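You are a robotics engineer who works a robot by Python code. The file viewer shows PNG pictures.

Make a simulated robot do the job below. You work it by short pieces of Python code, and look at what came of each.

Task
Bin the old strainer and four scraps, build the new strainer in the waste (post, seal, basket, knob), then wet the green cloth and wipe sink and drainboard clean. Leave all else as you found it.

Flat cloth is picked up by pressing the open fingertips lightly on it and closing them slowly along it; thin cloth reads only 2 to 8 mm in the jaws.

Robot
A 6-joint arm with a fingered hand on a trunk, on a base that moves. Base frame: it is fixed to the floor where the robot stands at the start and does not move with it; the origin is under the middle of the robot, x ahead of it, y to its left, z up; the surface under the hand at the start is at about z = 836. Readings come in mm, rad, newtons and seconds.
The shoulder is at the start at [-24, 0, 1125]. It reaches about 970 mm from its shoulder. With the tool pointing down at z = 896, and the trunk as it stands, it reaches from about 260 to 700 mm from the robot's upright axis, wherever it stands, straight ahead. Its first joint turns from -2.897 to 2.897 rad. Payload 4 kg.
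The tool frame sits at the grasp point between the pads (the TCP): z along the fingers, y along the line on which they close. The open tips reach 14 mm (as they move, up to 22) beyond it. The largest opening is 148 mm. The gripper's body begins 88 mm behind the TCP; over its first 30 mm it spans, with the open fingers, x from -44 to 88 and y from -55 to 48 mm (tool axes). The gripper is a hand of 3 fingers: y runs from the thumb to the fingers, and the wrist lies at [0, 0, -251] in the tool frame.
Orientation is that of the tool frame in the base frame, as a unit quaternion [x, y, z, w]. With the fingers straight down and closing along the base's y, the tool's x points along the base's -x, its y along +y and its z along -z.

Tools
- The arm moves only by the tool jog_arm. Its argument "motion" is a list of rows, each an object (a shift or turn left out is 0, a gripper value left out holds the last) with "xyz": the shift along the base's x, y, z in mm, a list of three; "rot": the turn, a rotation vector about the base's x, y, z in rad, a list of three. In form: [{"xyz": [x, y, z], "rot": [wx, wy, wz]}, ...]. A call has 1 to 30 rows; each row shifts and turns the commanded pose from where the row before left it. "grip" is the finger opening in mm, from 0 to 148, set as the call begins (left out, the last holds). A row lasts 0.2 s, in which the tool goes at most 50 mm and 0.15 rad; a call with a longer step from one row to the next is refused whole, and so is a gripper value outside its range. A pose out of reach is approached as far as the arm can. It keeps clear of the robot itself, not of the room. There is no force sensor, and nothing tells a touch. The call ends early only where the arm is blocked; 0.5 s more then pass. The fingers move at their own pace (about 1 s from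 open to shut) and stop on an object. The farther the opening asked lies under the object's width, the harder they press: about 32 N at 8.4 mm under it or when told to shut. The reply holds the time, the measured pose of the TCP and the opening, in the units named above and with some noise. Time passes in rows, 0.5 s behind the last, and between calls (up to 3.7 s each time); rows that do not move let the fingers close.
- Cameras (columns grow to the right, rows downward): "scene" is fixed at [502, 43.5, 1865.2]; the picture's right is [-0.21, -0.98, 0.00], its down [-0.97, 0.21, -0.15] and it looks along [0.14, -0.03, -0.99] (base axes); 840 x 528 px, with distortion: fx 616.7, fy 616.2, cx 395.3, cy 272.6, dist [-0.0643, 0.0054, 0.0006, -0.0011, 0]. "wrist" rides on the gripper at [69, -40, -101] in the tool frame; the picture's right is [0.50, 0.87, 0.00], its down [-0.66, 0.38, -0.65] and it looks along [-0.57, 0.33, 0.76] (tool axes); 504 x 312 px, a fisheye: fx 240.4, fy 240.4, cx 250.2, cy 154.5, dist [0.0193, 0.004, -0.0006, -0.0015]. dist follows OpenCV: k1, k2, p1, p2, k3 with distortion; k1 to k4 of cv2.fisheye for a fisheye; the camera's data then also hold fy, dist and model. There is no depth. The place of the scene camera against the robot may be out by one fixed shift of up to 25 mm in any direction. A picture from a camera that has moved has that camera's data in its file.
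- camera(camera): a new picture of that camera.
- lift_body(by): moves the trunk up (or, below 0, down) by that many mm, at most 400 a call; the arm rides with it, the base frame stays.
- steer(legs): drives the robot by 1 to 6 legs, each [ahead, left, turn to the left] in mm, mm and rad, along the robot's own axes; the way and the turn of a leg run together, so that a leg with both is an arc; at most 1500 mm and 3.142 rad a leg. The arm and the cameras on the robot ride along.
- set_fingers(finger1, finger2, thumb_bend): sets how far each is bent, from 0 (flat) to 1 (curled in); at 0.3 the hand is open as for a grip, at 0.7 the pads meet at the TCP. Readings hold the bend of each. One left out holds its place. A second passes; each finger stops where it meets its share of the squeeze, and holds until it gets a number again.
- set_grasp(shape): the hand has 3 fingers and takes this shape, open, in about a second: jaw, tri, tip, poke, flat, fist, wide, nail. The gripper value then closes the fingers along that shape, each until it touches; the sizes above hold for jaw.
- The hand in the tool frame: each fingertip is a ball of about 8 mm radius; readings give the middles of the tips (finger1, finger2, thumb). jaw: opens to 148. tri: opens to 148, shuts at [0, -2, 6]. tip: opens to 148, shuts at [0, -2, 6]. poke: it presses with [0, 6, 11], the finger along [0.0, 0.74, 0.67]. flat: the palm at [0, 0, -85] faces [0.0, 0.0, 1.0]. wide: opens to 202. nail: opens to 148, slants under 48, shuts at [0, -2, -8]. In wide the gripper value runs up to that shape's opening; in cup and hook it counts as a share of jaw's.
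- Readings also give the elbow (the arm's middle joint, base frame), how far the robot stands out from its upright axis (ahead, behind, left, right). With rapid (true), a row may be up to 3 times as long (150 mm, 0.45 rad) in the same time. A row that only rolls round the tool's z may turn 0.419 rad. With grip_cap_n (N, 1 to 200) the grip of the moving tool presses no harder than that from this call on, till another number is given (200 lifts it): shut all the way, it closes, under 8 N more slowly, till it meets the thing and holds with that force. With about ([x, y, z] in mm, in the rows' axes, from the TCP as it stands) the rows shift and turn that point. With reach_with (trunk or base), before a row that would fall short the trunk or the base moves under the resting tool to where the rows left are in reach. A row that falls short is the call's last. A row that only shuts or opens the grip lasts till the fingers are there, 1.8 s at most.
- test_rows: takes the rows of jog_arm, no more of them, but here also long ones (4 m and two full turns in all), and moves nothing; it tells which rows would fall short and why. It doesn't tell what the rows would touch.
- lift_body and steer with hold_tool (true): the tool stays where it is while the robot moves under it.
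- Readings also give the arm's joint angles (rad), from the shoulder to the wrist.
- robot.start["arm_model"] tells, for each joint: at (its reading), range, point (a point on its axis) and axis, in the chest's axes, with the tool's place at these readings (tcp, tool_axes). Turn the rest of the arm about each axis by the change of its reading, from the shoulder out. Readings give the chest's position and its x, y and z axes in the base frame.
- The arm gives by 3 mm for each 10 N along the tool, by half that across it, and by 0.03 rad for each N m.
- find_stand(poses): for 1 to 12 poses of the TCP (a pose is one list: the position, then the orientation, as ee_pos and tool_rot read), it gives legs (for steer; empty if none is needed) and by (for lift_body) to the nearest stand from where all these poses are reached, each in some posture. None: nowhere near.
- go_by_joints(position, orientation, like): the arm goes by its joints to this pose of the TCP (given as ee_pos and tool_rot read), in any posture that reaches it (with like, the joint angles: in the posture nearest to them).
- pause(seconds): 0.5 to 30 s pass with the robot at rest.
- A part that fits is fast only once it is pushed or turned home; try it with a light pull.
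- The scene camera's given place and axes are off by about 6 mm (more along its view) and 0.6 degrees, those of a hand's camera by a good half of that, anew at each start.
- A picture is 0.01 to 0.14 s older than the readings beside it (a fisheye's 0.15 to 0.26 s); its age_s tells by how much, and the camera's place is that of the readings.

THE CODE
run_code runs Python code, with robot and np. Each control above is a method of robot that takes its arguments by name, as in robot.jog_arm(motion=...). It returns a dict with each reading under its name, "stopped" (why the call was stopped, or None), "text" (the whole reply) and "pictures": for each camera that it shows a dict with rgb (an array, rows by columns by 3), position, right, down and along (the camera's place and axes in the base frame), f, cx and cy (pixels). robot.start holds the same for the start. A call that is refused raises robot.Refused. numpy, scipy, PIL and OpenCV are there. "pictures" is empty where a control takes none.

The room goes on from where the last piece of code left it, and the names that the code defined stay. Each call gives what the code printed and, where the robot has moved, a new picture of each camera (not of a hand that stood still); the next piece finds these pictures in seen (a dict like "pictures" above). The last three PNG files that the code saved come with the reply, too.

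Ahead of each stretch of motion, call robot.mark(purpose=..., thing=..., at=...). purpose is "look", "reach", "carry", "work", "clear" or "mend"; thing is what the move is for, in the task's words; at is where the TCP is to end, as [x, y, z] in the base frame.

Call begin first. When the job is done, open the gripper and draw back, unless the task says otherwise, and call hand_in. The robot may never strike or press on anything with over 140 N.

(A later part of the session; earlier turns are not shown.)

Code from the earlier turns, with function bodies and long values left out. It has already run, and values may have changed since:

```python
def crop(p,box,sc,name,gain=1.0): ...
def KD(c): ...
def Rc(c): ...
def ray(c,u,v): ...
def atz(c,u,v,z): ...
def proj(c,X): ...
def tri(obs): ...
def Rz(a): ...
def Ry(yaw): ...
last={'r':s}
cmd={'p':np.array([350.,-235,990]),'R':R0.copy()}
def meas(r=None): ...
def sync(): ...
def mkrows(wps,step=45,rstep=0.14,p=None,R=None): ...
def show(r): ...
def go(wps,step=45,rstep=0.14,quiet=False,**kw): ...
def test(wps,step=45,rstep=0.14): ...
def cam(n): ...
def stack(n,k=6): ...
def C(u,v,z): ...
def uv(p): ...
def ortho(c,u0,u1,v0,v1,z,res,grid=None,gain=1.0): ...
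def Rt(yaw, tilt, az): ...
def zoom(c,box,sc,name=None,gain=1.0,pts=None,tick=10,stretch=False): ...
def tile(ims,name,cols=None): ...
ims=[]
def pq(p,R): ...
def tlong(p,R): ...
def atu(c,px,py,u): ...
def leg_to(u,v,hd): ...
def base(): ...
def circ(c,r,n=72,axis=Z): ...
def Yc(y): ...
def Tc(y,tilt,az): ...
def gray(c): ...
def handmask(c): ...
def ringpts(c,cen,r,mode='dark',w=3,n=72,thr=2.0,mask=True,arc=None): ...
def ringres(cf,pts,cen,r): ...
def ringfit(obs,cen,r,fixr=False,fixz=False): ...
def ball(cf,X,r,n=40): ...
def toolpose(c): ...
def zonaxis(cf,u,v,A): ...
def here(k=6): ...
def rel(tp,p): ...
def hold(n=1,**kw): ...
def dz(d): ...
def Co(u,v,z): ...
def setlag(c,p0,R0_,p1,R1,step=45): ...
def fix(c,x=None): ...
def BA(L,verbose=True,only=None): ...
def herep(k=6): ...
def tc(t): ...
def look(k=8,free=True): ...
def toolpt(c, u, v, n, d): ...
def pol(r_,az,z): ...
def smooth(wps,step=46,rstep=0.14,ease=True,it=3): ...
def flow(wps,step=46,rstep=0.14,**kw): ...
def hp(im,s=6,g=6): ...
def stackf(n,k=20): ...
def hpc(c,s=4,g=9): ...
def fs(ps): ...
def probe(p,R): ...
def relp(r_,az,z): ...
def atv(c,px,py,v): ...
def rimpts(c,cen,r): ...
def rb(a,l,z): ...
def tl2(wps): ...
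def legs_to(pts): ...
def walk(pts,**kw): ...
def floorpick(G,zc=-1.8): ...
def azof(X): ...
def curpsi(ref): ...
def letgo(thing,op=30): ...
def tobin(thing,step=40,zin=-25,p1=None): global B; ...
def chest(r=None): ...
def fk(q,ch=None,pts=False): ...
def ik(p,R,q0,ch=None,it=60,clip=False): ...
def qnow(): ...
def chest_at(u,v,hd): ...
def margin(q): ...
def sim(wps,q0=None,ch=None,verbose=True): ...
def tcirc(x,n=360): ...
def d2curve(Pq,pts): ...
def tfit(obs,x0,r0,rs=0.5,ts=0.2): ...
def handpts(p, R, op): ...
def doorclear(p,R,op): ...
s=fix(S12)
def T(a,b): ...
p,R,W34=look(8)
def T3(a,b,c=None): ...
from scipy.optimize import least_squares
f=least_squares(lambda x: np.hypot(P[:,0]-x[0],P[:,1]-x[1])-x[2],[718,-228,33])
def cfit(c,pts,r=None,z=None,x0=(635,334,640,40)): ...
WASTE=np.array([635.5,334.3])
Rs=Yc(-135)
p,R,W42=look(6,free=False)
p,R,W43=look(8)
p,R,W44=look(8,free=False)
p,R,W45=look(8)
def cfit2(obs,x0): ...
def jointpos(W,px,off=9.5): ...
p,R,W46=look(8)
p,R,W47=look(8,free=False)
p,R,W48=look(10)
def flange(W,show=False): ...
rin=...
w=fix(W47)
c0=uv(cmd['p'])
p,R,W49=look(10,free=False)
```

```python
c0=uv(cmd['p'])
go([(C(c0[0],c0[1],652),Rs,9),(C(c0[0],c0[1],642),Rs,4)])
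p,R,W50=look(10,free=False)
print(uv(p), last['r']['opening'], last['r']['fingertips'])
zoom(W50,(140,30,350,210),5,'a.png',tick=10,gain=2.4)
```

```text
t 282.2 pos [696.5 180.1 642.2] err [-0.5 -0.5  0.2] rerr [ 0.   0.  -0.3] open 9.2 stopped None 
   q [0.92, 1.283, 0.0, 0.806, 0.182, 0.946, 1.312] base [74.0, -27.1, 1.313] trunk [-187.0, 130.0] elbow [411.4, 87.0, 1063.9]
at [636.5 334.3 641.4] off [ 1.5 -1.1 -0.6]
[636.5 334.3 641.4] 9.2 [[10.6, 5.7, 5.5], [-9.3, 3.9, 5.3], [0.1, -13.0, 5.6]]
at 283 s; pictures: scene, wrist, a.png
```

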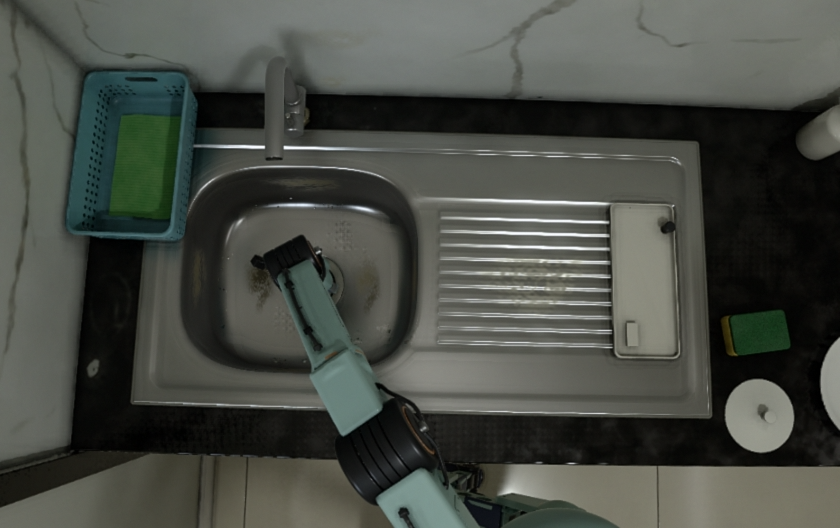

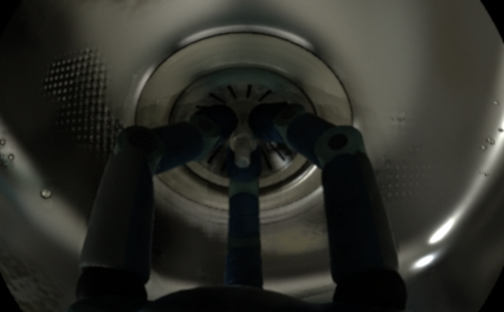

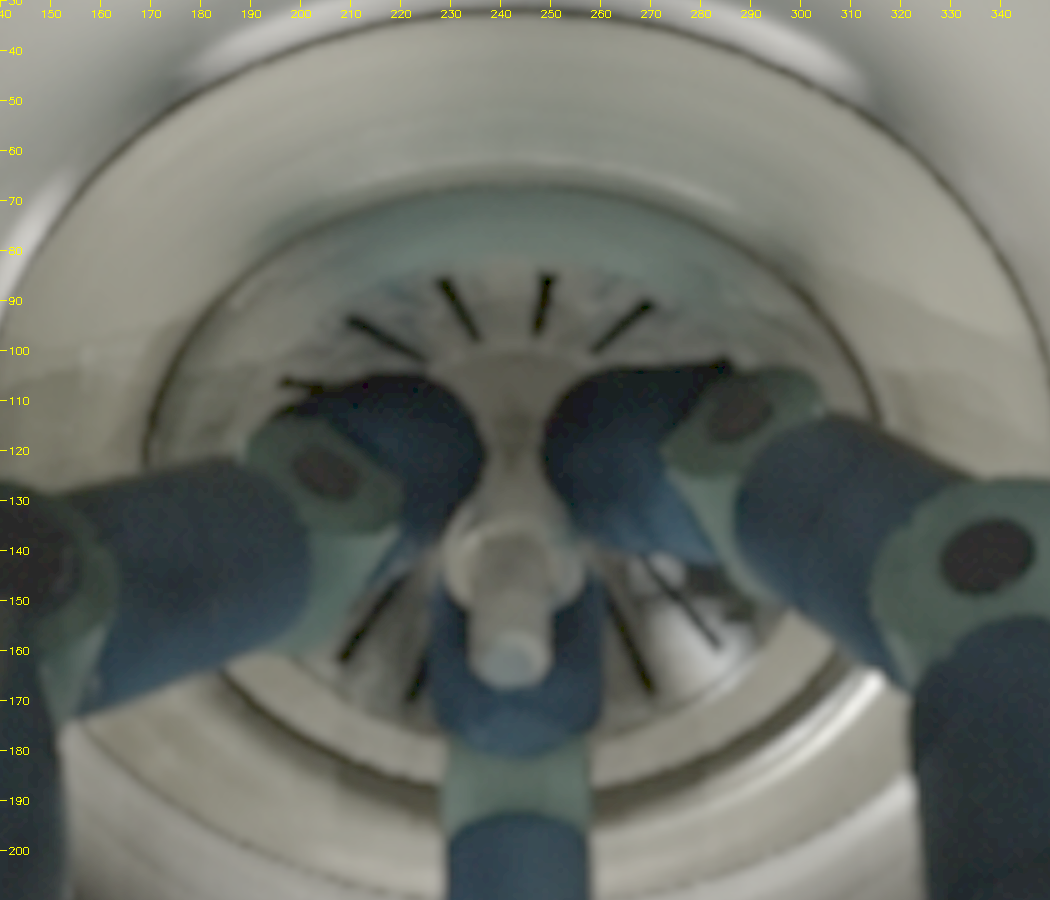

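```python
robot.mark(purpose='work',thing='basket',at=[float(x) for x in C(636,334.5,637)])
c0=uv(cmd['p'])
go([(C(c0[0],c0[1],637),Rs,3)])
p,R,W51=look(10,free=False)
print(uv(p), last['r']['opening'], last['r']['fingertips'])
tile([zoom(x,(160,55,330,200),5,None,tick=10,gain=2.4) for x in (W50,W51)],'a.png',cols=2)
```

```text
t 283.3 pos [696.  180.4 638. ] err [-1.  -0.2  1. ] rerr [ 0.1 -0.1 -0.3] open 9.3 stopped None 
   q [0.92, 1.292, 0.0, 0.799, 0.182, 0.944, 1.312] base [74.0, -27.1, 1.313] trunk [-187.0, 130.0] elbow [407.0, 87.0, 1065.3]
at [636.9 334.7 638. ] off [ 1.5 -1.1 -0.6]
[636.9 334.7 638. ] 9.4 [[10.6, 5.7, 5.5], [-9.3, 3.9, 5.3], [0.0, -11.9, 6.9]]
at 284 s; pictures: scene, wrist, a.png
```

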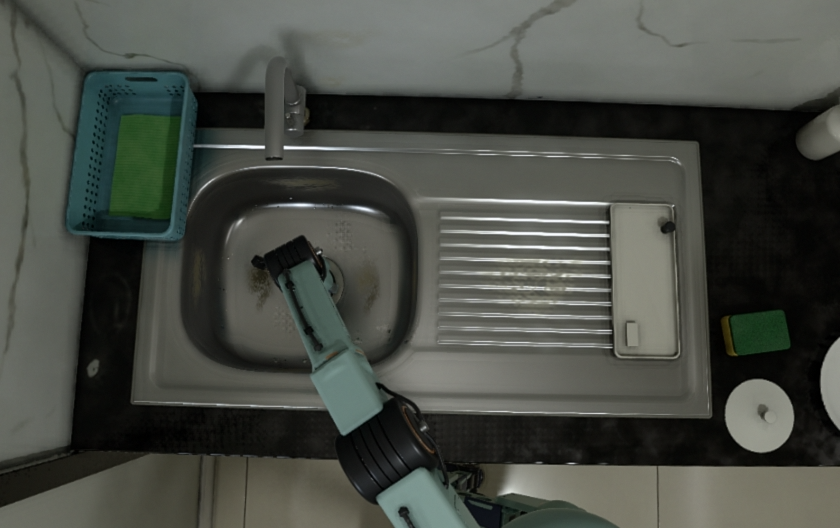

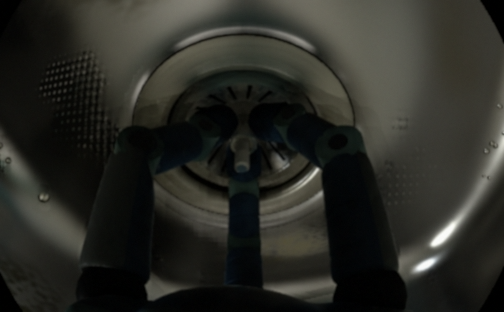

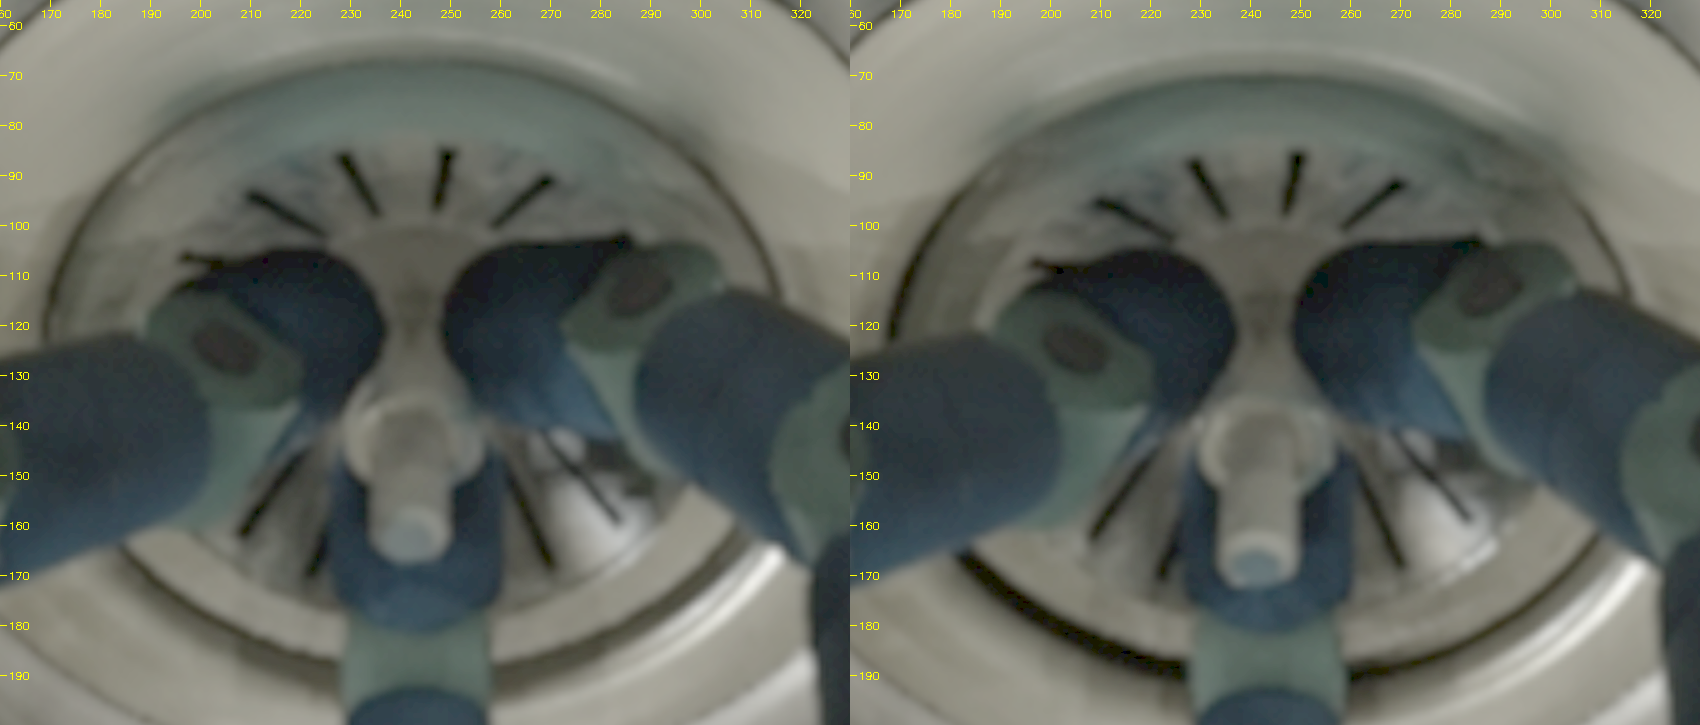

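```python
tile([zoom(W47,(378,115,438,180),10,None,tick=5,gain=2.4),zoom(W46,(365,95,425,160),10,None,tick=5,gain=2.4),zoom(W42,(444,125,504,190),10,None,tick=5,gain=2.4),zoom(W34,(205,115,265,180),10,None,tick=5,gain=2.4)],'a.png',cols=2)
```

```text
at 284 s; pictures: a.png
```

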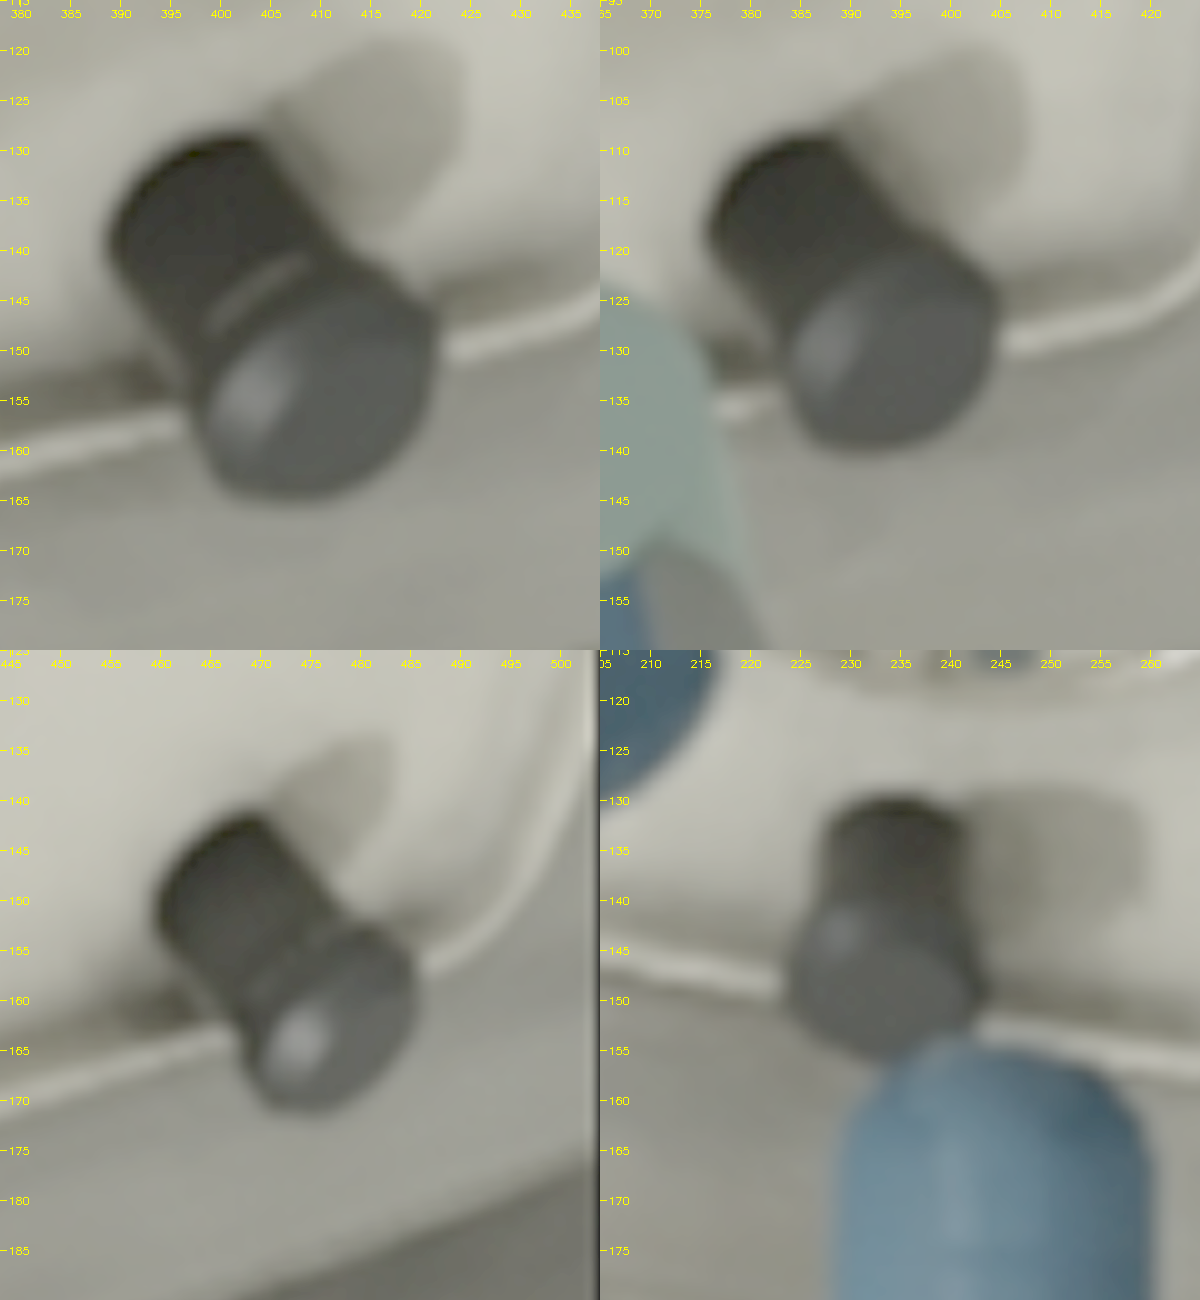

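```python
robot.mark(purpose='clear',thing='basket',at=[float(x) for x in C(636,334.5,690)])
c0=uv(cmd['p'])
go([(C(c0[0],c0[1],641),Rs,4)],quiet=True,grip=22,grip_cap_n=200)
KN=np.array([721.,-279.5]); Rk=Yc(-60)
robot.mark(purpose='reach',thing='knob',at=[float(x) for x in C(KN[0],KN[1],861)])
flow([(C(c0[0],c0[1],685),Rs,22),(C(636,325,850),Yc(-125)),(C(650,200,915),Yc(-110)),(C(716,-250,915),Rk),(C(KN[0]+1,KN[1]-1,886),Rk,25)],grip=28)
p,R,W52=look(10)
S15=stack('scene',10)
print(uv(p), last['r']['opening'], last['r']['fingertips'])
zoom(W52,(190,60,300,170),9,'a.png',tick=5,gain=2.0)
zoom(S15,(280,250,350,320),10,'b.png',tick=5,gain=1.6)
```

```text
t 288.8 pos [ 638.1 -437.9  886.9] err [-1.2 -0.5  0.9] rerr [0.2 0.1 0.1] open 29.7 stopped None 
   q [1.911, 1.103, 0.0, 0.794, 0.182, 1.314, -0.944] base [74.0, -27.0, 1.313] trunk [-187.0, 130.0] elbow [364.1, -235.1, 1191.9]
at [ 720.3 -280.1  887.2] off [ 1.6 -0.8 -1.2]
[ 720.3 -280.1  887.2] 29.7 [[18.8, 11.1, 5.7], [-19.4, 11.2, 5.8], [0.6, -21.5, 6.2]]
at 289 s; pictures: scene, wrist, a.png, b.png
```

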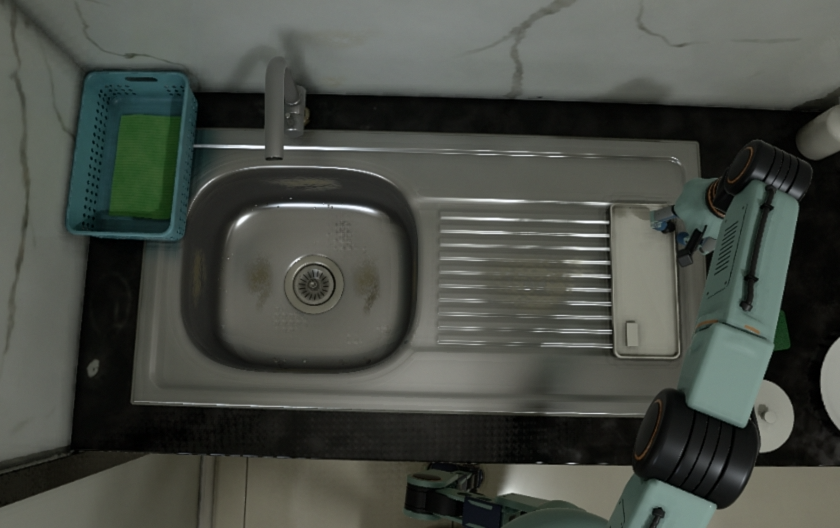

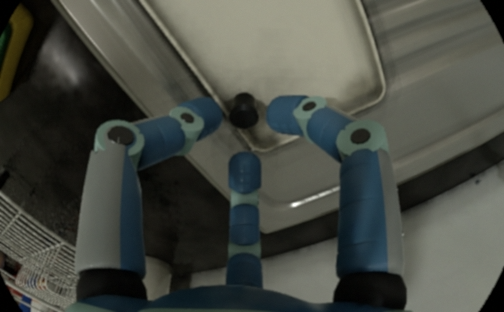

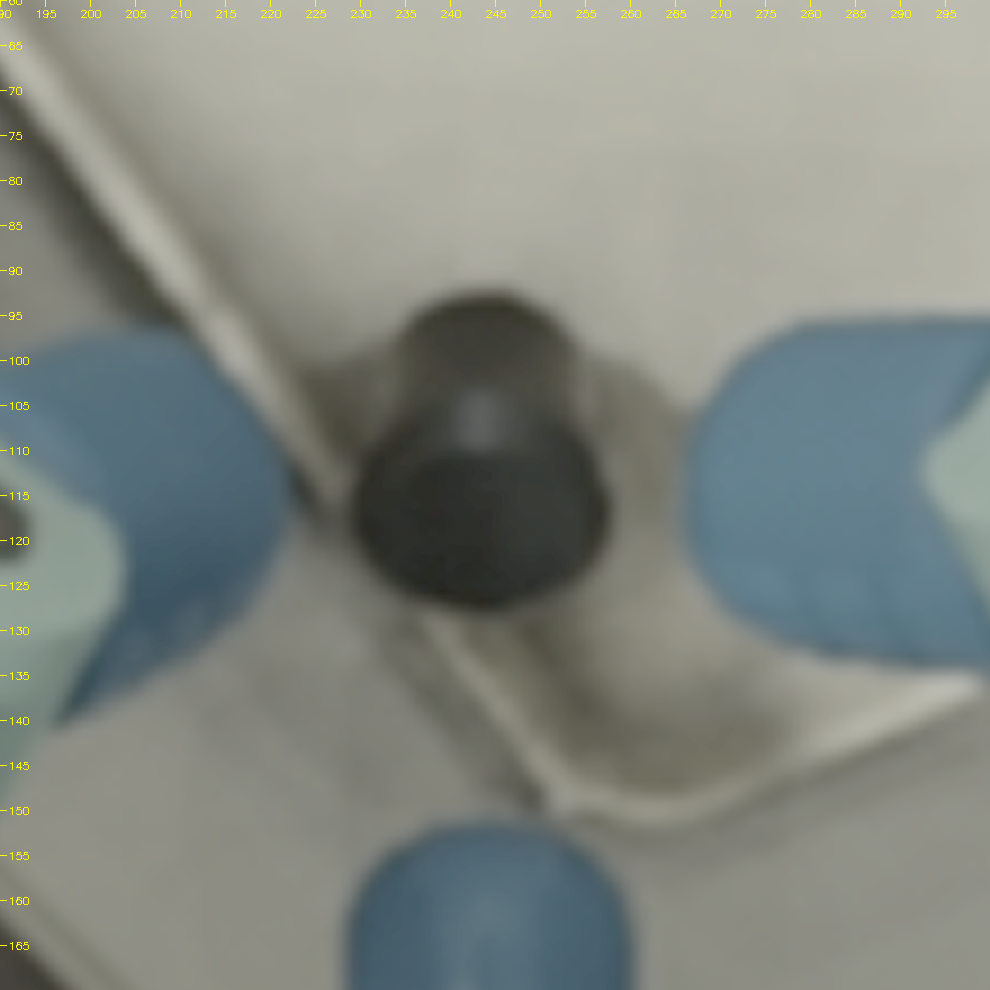

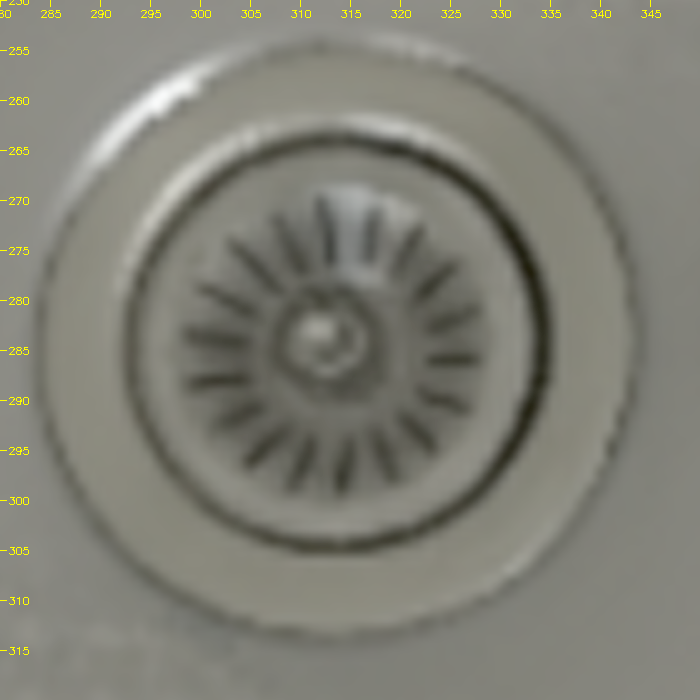

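```python
import cv2
from scipy import ndimage as ndi
from scipy.spatial import ConvexHull
def sil(W,box,seed,thr):
    g=W['rgb'].astype(float).mean(2)
    x0,y0,x1,y1=box; k=6
    sub=cv2.resize(g[y0:y1,x0:x1],None,fx=k,fy=k,interpolation=cv2.INTER_CUBIC)
    m=(sub<thr).astype(np.uint8)
    lab,n=ndi.label(m); l=lab[int((seed[1]-y0+.5)*k),int((seed[0]-x0+.5)*k)]
    m=ndi.binary_fill_holes(lab==l).astype(np.uint8)
    cs,_=cv2.findContours(m,cv2.RETR_EXTERNAL,cv2.CHAIN_APPROX_NONE)
    c=cs[0][:,0,:].astype(float)
    return np.c_[(c[:,0]+.5)/k-.5+x0,(c[:,1]+.5)/k-.5+y0][::8]
views=[(W52,(220,85,265,135),(243,115),55),(W47,(383,122,428,171),(398,138),60),(W46,(370,102,411,146),(384,117),60),(W42,(453,135,491,177),(467,150),60)]
def projs(c,P): return np.array([proj(c,x) for x in P])
import matplotlib
from matplotlib.path import Path
def sd(poly,pts):
    poly=poly.astype(np.float32).reshape(-1,1,2)*20
    return np.array([-cv2.pointPolygonTest(poly,(float(q[0]*20),float(q[1]*20)),True)/20 for q in pts])
ang=np.linspace(0,2*np.pi,36,endpoint=False)
def ringP(u,v,r,z): return np.array([C(u+r*np.cos(a),v+r*np.sin(a),z) for a in ang])
data=[(fix(W),sil(W,b,s_,t)) for W,b,s_,t in views]
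def model(x,c,off):
    u,v,r1,z0,z1,r2,z2,z3=x[:8]
    A=projs(c,np.r_[ringP(u,v,r1,z0),ringP(u,v,r1,z1)])+off
    Bq=projs(c,np.r_[ringP(u,v,r2,z1),ringP(u,v,r2,z2),ringP(u,v,r2*.7,z2+(z3-z2)*.7),ringP(u,v,r2*.3,z3)])+off
    return A[ConvexHull(A).vertices],Bq[ConvexHull(Bq).vertices]
def resf(x):
    o=[]
    for i,(c,pts) in enumerate(data):
        off=x[8+2*i:10+2*i]; A,Bq=model(x,c,off)
        o+=list(np.minimum(sd(A,pts),sd(Bq,pts))); o+=list(off*0.7)
    return np.array(o)
f=least_squares(resf,np.r_[721,-279.5,7.2,837,854,9,858,861,np.zeros(8)],loss='soft_l1',f_scale=0.4,diff_step=None,x_scale=1,jac='2-point',max_nfev=30) if False else None
def numjac(x):
    r0=resf(x); return np.array([(resf(x+0.1*e)-r0)/0.1 for e in np.eye(len(x))]).T
f=least_squares(resf,np.r_[721,-279.5,7.2,837,854,9,858,861,np.zeros(8)],jac=numjac,loss='soft_l1',f_scale=0.4,max_nfev=15)
print(f.x,np.median(np.abs(f.fun)))
ims=[]
for i,((W,b,_,_),(c,pts)) in enumerate(zip(views,data)):
    A,Bq=model(f.x,c,f.x[8+2*i:10+2*i]); ims.append(zoom(W,b,10,None,gain=2.2,pts=[tuple(q) for q in np.r_[A,Bq]]))
tile(ims,'a.png',cols=2)
w=fix(W52)
for z in (842,845,848,851): print(z,uv(atz(w,215.5,97.5,z)),uv(atz(w,240,132,z)),uv(atz(fix(W47),385,159,z)),uv(atz(fix(W47),430,148.3,z)),uv(atz(s,673.5,238,z)))
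```

```text
Traceback (most recent call last):
  File "code130", line 16, in <module>
    import matplotlib
ModuleNotFoundError: No module named 'matplotlib'
at 289 s; pictures: none, as the robot has not moved
```

```python
def sd(poly,pts):
    poly=poly.astype(np.float32).reshape(-1,1,2)*20
    return np.array([-cv2.pointPolygonTest(poly,(float(q[0]*20),float(q[1]*20)),True)/20 for q in pts])
ang=np.linspace(0,2*np.pi,30,endpoint=False)
def ringP(u,v,r,z): return np.array([C(u+r*np.cos(a),v+r*np.sin(a),z) for a in ang])
def projs(c,P):
    try:
        o=np.array(proj(c,P))
        if o.shape==(len(P),2): return o
    except Exception: pass
    return np.array([proj(c,x) for x in P]).reshape(len(P),2)
data=[(fix(W),sil(W,b,s_,t)) for W,b,s_,t in views]
def model(x,c,off):
    u,v,r1,z0,z1,r2,z2,z3=x[:8]
    A=projs(c,np.r_[ringP(u,v,r1,z0),ringP(u,v,r1,z1)])+off
    Bq=projs(c,np.r_[ringP(u,v,r2,z1),ringP(u,v,r2,z2),ringP(u,v,r2*.7,z2+(z3-z2)*.7),ringP(u,v,r2*.3,z3)])+off
    return A[ConvexHull(A).vertices],Bq[ConvexHull(Bq).vertices]
def resf(x):
    o=[]
    for i,(c,pts) in enumerate(data):
        off=x[8+2*i:10+2*i]; A,Bq=model(x,c,off)
        o+=list(np.minimum(sd(A,pts),sd(Bq,pts))); o+=list(off*0.7)
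    return np.array(o)
def numjac(x):
    r0=resf(x); return np.array([(resf(x+0.1*e)-r0)/0.1 for e in np.eye(len(x))]).T
f=least_squares(resf,np.r_[721,-279.5,7.2,837,854,9,858,861,np.zeros(8)],jac=numjac,loss='soft_l1',f_scale=0.4,max_nfev=15)
print(f.x,np.median(np.abs(f.fun)))
ims=[]
for i,((W,b,_,_),(c,pts)) in enumerate(zip(views,data)):
    A,Bq=model(f.x,c,f.x[8+2*i:10+2*i]); ims.append(zoom(W,b,10,None,gain=2.2,pts=[tuple(q) for q in np.r_[A,Bq]]))
tile(ims,'a.png',cols=2)
w=fix(W52)
for z in (842,845,848,851): print(z,uv(atz(w,215.5,97.5,z)),uv(atz(w,240,132,z)),uv(atz(fix(W47),385,159,z)),uv(atz(fix(W47),430,148.3,z)),uv(atz(s,673.5,238,z)))
```

```text
[ 718.2 -280.7   10.5  846.   857.6   14.   857.6  865.8   -0.     4.8    2.3   -5.3    3.2   -4.6   -0.7   -2.4] 1.2360505368662396
842 [ 707.9 -295.8  842. ] [ 741.2 -296.3  842. ] [ 712.7 -296.8  842. ] [ 753.5 -297.1  842. ] [ 705.8 -294.   842. ]
845 [ 706.8 -294.7  845. ] [ 739.4 -295.2  845. ] [ 710.9 -293.5  845. ] [ 750.6 -293.8  845. ] [ 705.1 -292.6  845. ]
848 [ 705.7 -293.5  848. ] [ 737.6 -294.   848. ] [ 709.1 -290.2  848. ] [ 747.8 -290.5  848. ] [ 704.5 -291.2  848. ]
851 [ 704.7 -292.4  851. ] [ 735.9 -292.8  851. ] [ 707.3 -287.   851. ] [ 745.  -287.2  851. ] [ 703.8 -289.9  851. ]
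at 289 s; pictures: a.png
```

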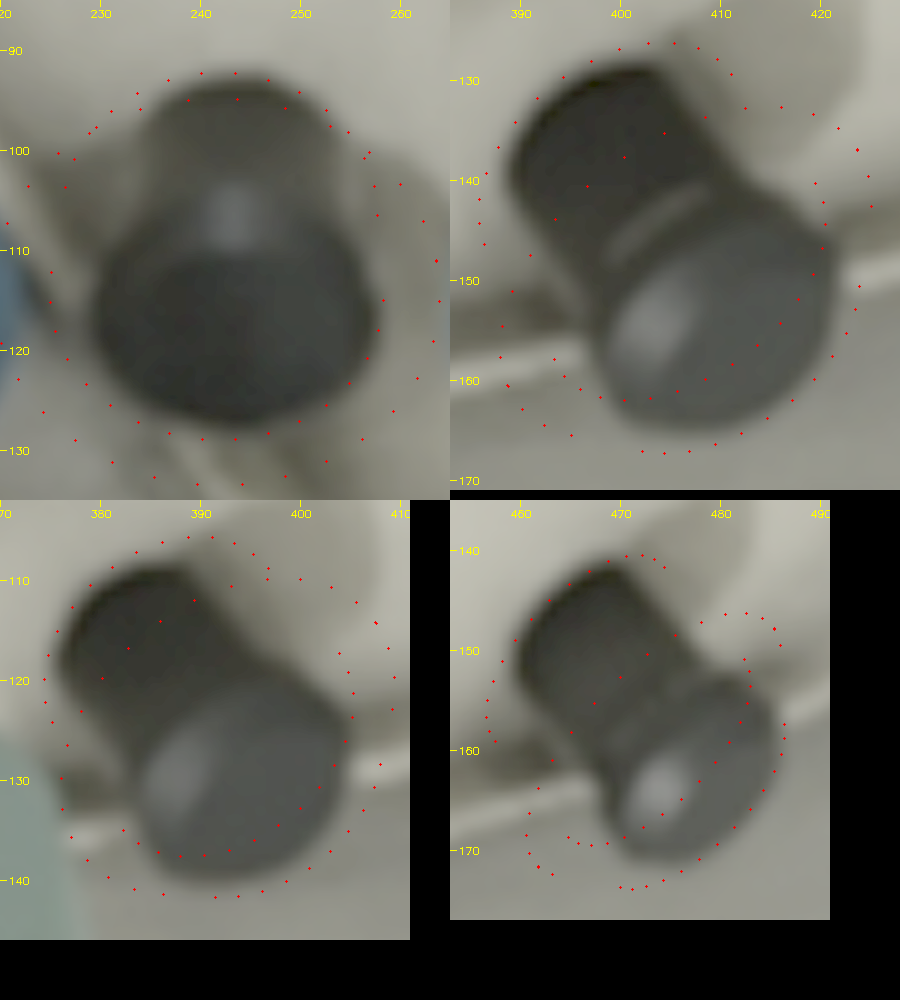

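```python
hp=[[(244,92.3),(237,94.7),(233.7,100),(251,95),(254,100),(233.7,105),(254,106),(229.3,117),(231.5,123),(237,126.8),(243.5,127.8),(251,126),(256,122),(257.8,116.5),(256,110.5),(231,110.5)],
[(388.7,139),(390.5,134),(395,130),(402,128.2),(405,130.5),(410,137.5),(391,144.5),(396,151.5),(397,157),(400.5,164),(407,165.6),(414,164),(419,159.5),(422,150),(420.5,145),(416,141.3)],
[(375.3,117),(377,113),(381,109.5),(387,108.2),(393,114.5),(378,124),(382,129.5),(383.3,134),(386,139),(391,140.6),(398,139),(403,134),(405,126),(403,121.5),(398,118)],
[(459.3,151),(461,146.5),(465,142.5),(469.5,141),(475,147.5),(462,157),(467,162.5),(468.3,167),(471,170.7),(475,171.7),(480,169.5),(484.5,164),(486,158),(484.5,154),(481,152.3)]]
data=[(fix(v[0]),np.array(h)) for v,h in zip(views,hp)]
f=least_squares(resf,np.r_[721,-279.5,7.2,837,854,9,858,861,np.zeros(8)],jac=numjac,loss='soft_l1',f_scale=0.4,max_nfev=25)
print(f.x,np.median(np.abs(f.fun)))
ims=[]
for i,((W,b,_,_),(c,pts)) in enumerate(zip(views,data)):
    A,Bq=model(f.x,c,f.x[8+2*i:10+2*i]); ims.append(zoom(W,b,10,None,gain=2.2,pts=[tuple(q) for q in np.r_[A,Bq]]))
tile(ims,'a.png',cols=2)
```

```text
[ 722.4 -281.4    7.1  838.3  855.5    9.1  858.4  862.6   -0.6   -0.     0.3   -0.4   -0.4   -0.4    0.2    0.7] 0.18987225145938913
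at 289 s; pictures: a.png
```

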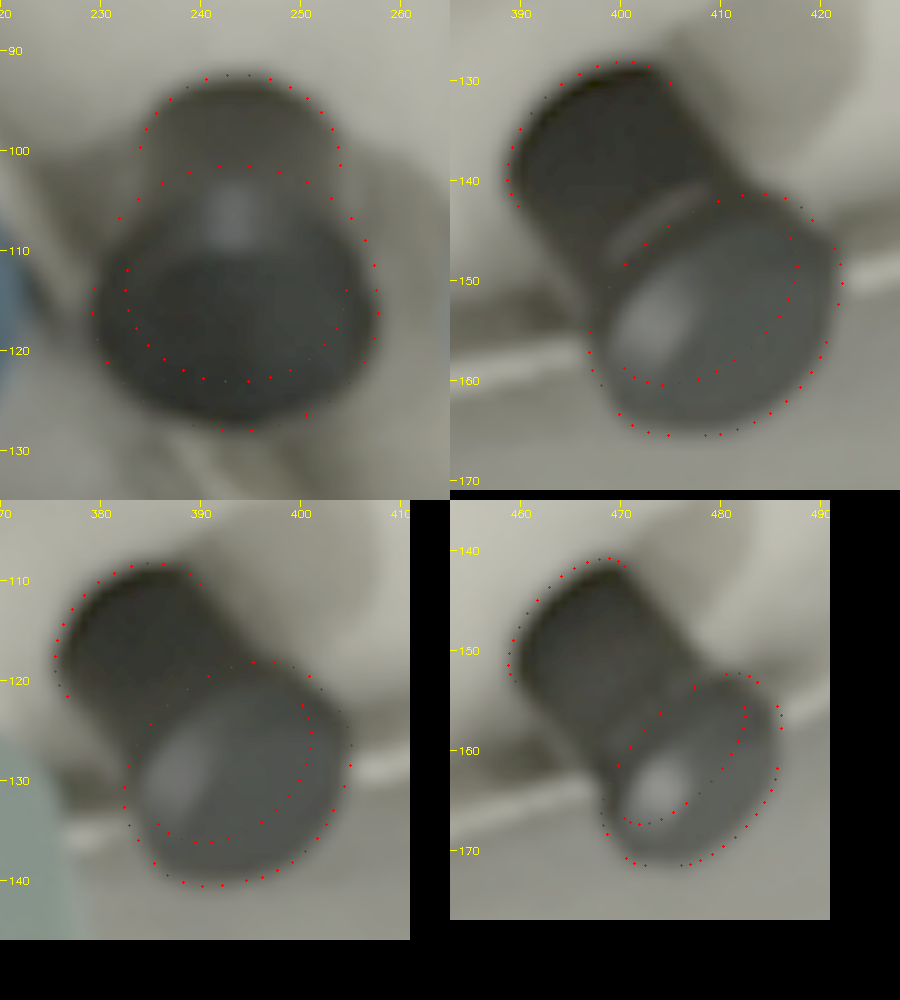

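```python
KN=np.array([722.2,-281.6])
robot.mark(purpose='reach',thing='knob',at=[float(x) for x in C(KN[0],KN[1],858.5)])
go([(tc(C(KN[0]-0.5,KN[1],870)),Rk,18),(tc(C(KN[0]-0.5,KN[1],859.5)),Rk,6)],quiet=True)
hold(4,grip=0,grip_cap_n=16)
p,R,W53=look(8,free=False)
print(uv(p), last['r']['opening'], last['r']['fingertips'])
zoom(W53,(190,85,300,195),9,'a.png',tick=5,gain=2.0)
```

```text
at [ 721.1 -282.5  859. ] off [ 1.6 -0.8 -1.2]
[ 721.1 -282.5  859. ] 17.9 [[13.1, 7.6, 4.7], [-12.0, 6.8, 5.2], [0.1, -14.1, 3.6]]
at 292 s; pictures: scene, wrist, a.png
```

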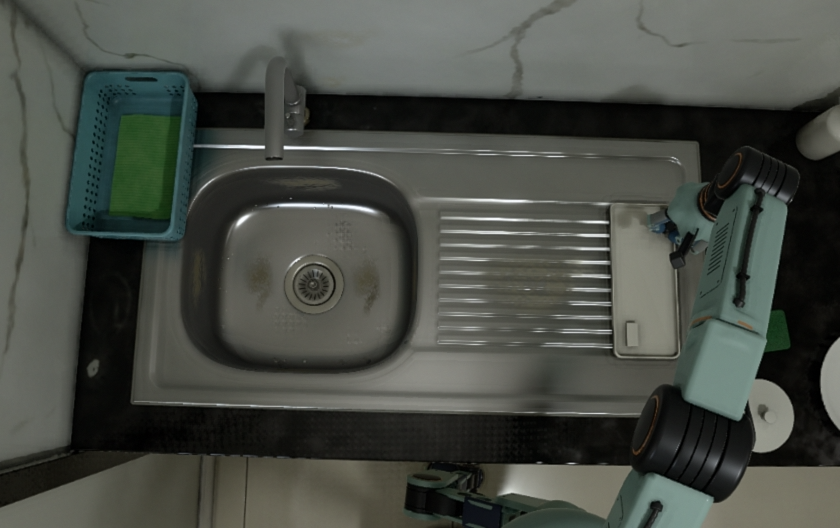

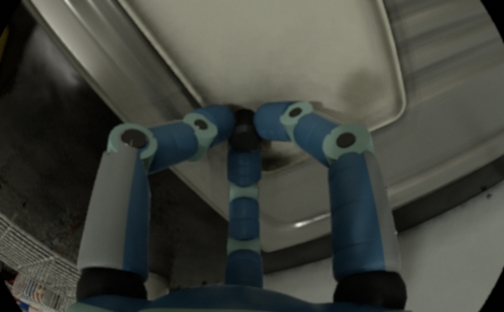

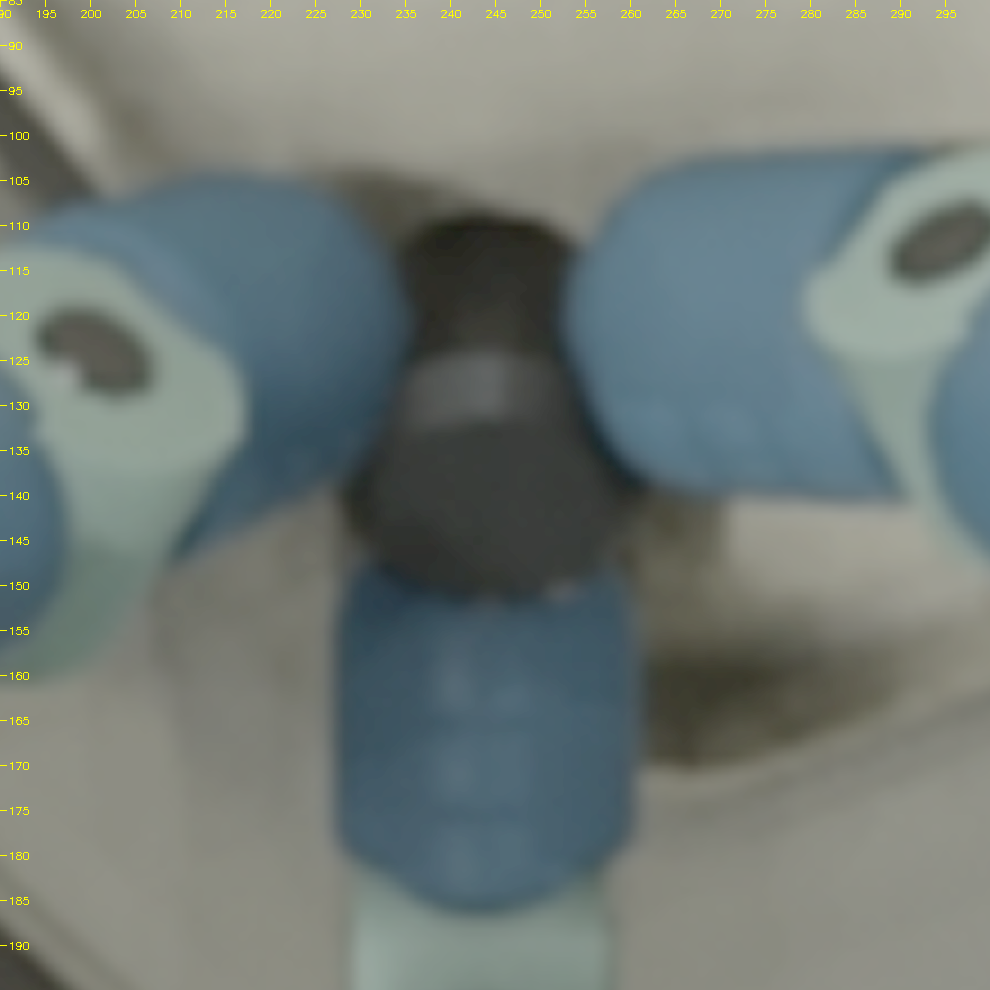

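```python
robot.mark(purpose='carry',thing='knob',at=[float(x) for x in C(WASTE[0],WASTE[1],664)])
Rk2=Yc(95)
wps=[(C(722,-282,878),Rk,12),(C(718,-265,910),Yc(-52),25),(C(680,-30,915),Yc(-2)),(C(642,205,910),Yc(48)),(C(637,325,845),Yc(78)),(C(636.8,335,735),Rk2),(C(636.8,335,708),Rk2,20)]
flow(wps,step=42)
p,R,W54=look(10)
print(uv(p), last['r']['opening'], last['r']['fingertips'])
zoom(W54,(190,55,300,165),9,'a.png',tick=5,gain=2.4)
```

```text
t 297.1 pos [695.4 183.1 709.1] err [-0.9  1.8  1.1] rerr [-0.2  0.2 -0.1] open 18.0 stopped None 
   q [0.932, 1.145, 0.0, 0.894, 0.175, 1.0, -2.704] base [74.0, -27.1, 1.313] trunk [-187.0, 130.0] elbow [399.4, 88.1, 1115.8]
at [635.3 338.2 708.4] off [ 0.8 -3.5 -0.4]
[635.3 338.2 708.4] 18.3 [[13.3, 7.0, 4.8], [-12.2, 7.2, 4.3], [0.1, -14.1, 3.6]]
at 298 s; pictures: scene, wrist, a.png
```

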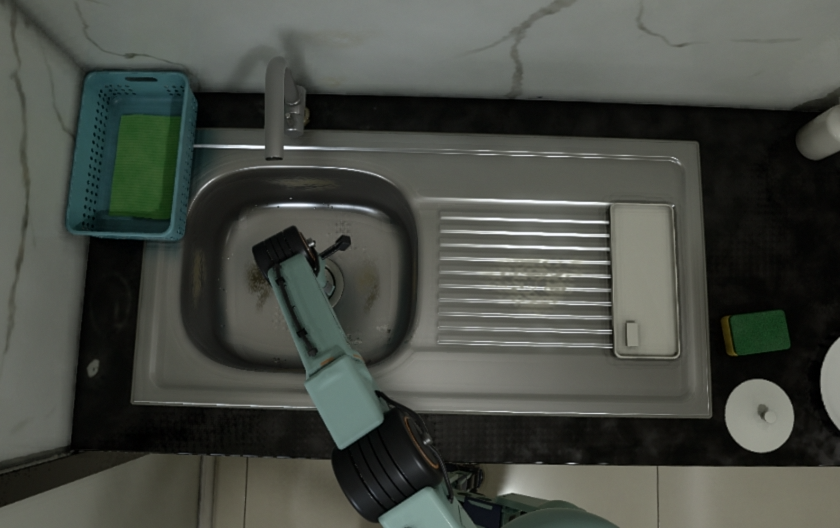

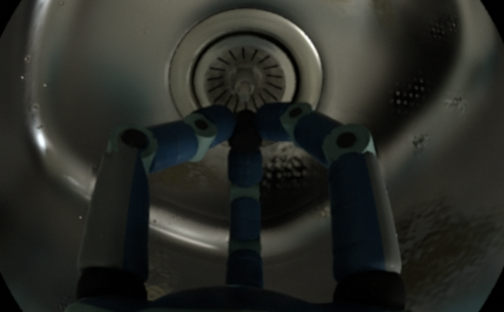

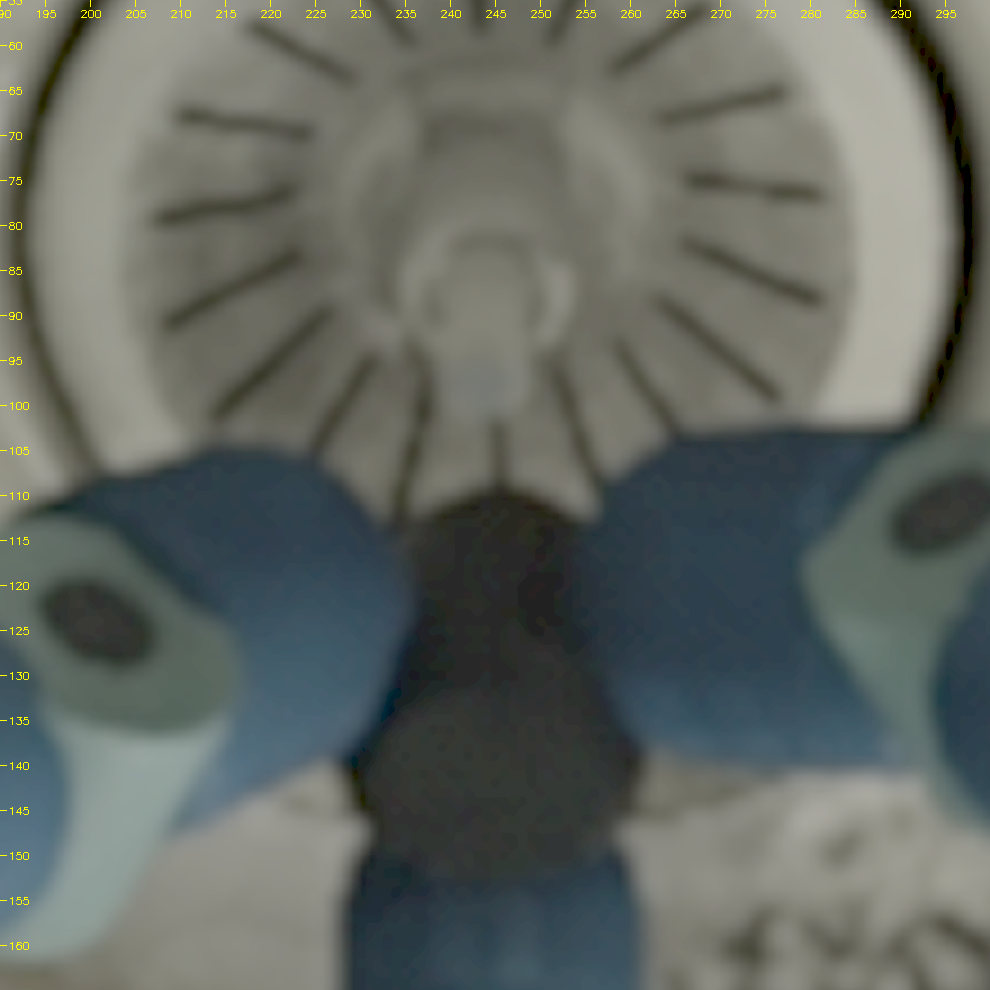

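```python
w=fix(W54); p54,R54=toolpose(W54)
print(flange(W54), uv(p54))
print('rod',[uv(atz(w,243.7,97.3,z)) for z in (658,660,662)])
print('tube',[uv(atz(w,244,87.5,z)) for z in (641,643,645)])
print('basket rim in',[cfit(w,[(203.7,85),(206,70),(207,99),(285,85),(282,68),(282,100)],z=z,x0=(635,334,636,32))[0] for z in (634,636,638)])
w3=fix(W53); p53,R53=toolpose(W53)
print('ref foot',cfit(w3,[(234.5,113.5),(238,110.3),(244.3,108.6),(250,110),(254,113)],z=838.3,r=None,x0=(722,-281,838,7))[0], uv(atz(w3,244.3,108.6,838.3)), 'head',uv(atz(w3,244.7,140.3,858.4)),uv(p53))
dz_=p54[2]-p53[2]
print('foot near',uv(atz(w,245.3,109.2,838.3+dz_)),'head',uv(atz(w,245.3,140.8,858.4+dz_)))
print(uv(np.array(w['position'])),uv(np.array(w3['position'])))
```

```text
(array([635.6, 334.8, 645.6,  58.5]), 68, np.float64(0.33), array([635.8, 334.6, 646. ,  58.3])) [635.3 338.2 708.4]
rod [array([635.7, 338.4, 658. ]), array([636.2, 337.6, 660. ]), array([636.8, 336.7, 662. ])]
tube [array([635.6, 338.5, 641. ]), array([636.1, 337.8, 643. ]), array([636.6, 337. , 645. ])]
basket rim in [array([634.1, 340.2, 634. ,  32.8]), array([634.6, 339.4, 636. ,  32.4]), array([635.1, 338.6, 638. ,  32.1])]
ref foot [ 720.5 -281.8  838.3    6.9] [ 714.5 -278.4  838.3] head [ 721.7 -282.1  858.4] [ 721.1 -282.5  859. ]
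foot near [638.7 331.7 687.6] head [634.1 338.2 707.7]
[677.6 273.4 810.4] [ 655.7 -241.7  961.3]
at 298 s; pictures: none, as the robot has not moved
```

```python
zoom(W54,(155,0,335,125),7,'a.png',tick=5,gain=2.2)
```

```text
at 298 s; pictures: a.png
```

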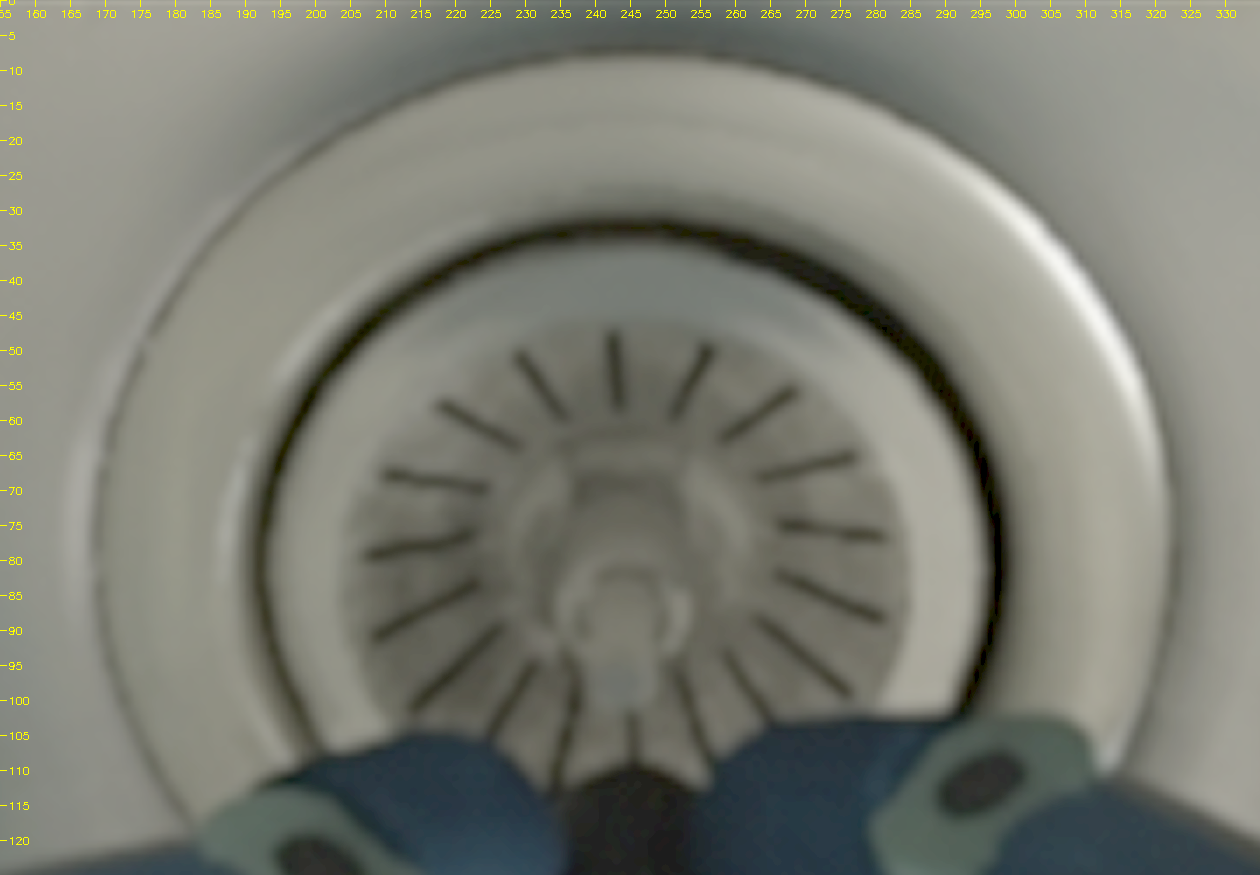

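```python
w6=fix(W46)
so46=[(205.5,87),(216.5,75.5),(232,68),(250.3,66.5),(267,70.8),(281,80),(289.5,93),(228.3,143.5),(243,144.5),(257,145)]
si46=[(223,89.7),(229.5,83.3),(238.3,79.3),(248.3,78),(258,80.3),(265.7,86),(270.5,93)]
def fitz(c,pts,u,v):
    # z and r for a known axis
    def res(x):
        P=np.array([uv(atz(c,*q,x[0])) for q in pts]); return np.hypot(P[:,0]-u,P[:,1]-v)-x[1]
    f=least_squares(res,[uv(np.array(c['position']))[2]-135,25.]); return f.x,np.round(f.fun.std(),2)
print('tray slots outer',fitz(w6,so46,620.1,-244),'inner',fitz(w6,si46,620.1,-244))
print('tray rim out top',fitz(w6,[(184.3,105),(188,86),(204,66),(223,55.5),(245,52.3),(270,56),(291,69),(304,87),(308.5,98),(212,150.5),(228,157.5),(263,158),(283,151)],620.1,-244))
w=fix(W54)
so=[(207,79),(209.7,67.7),(217.7,57.3),(228.7,50.3),(242.7,47.3),(256.7,49.3),(268.5,55.5),(277.3,65.3),(281.3,76.7),(281.2,88.3),(276.5,99.3),(208.3,91.3),(214,101.3)]
si=[(222.5,76.7),(224.5,69.7),(229.3,63.7),(235.5,59.7),(243.3,58.3),(251.2,59.7),(258,62.7),(263.5,68.3),(266.3,75),(266,82),(263.3,88.3),(258.5,93),(223.3,83.3),(226.5,89.3),(231.5,95)]
ro=[(193.2,85),(195,68),(201,55),(212,44),(227,36.5),(243,34),(260,36.7),(275,44),(287,56),(293.5,70),(295.3,85),(291.5,99),(199,103)]
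fi=[(191,85),(193,66),(199.5,53),(211,41.5),(226,33.7),(244,31),(262,33.3),(277,40.5),(290,53.5),(296.5,69),(298.3,85),(294,100)]
for z in (636,640,644):
    print(z,'rim out',cfit(w,ro,z=z)[0],'flange in',cfit(w,fi,z=z)[0],'so',cfit(w,so,z=z-1.5)[0],'si',cfit(w,si,z=z-13)[0])
```

```text
tray slots outer (array([850.8,  29.7]), np.float64(0.43)) inner (array([840.8,  17.9]), np.float64(0.14))
tray rim out top (array([855.1,  39.6]), np.float64(0.46))
636 rim out [635.7 338.5 636.   40.4] flange in [635.6 337.9 636.   42.5] so [635.7 338.1 634.5  29.6] si [635.3 338.8 623.   18.2]
640 rim out [636.7 337.  640.   39.5] flange in [636.6 336.4 640.   41.5] so [636.7 336.6 638.5  29. ] si [636.2 337.4 627.   17.8]
644 rim out [637.7 335.5 644.   38.5] flange in [637.5 335.  644.   40.5] so [637.7 335.1 642.5  28.3] si [637.1 336.  631.   17.4]
at 298 s; pictures: none, as the robot has not moved
```

```python
c0=uv(cmd['p']); print(c0)
go([(C(c0[0]+1.5,c0[1]-0.1,686),Rk2,12)],quiet=True)
p,R,W55=look(10,free=False)
w=fix(W55); p55,_=toolpose(W55)
print(uv(p), flange(W55))
zoom(W55,(190,55,300,165),9,'a.png',tick=5,gain=2.4)
```

```text
[636.8 335.  708. ]
at [636.5 334.6 685.6] off [ 0.8 -3.5 -0.4]
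[636.5 334.6 685.6] (array([635.1, 331.8, 644.1,  58.5]), 67, np.float64(0.24), array([635.7, 330.9, 646. ,  57.7]))
at 299 s; pictures: scene, wrist, a.png
```

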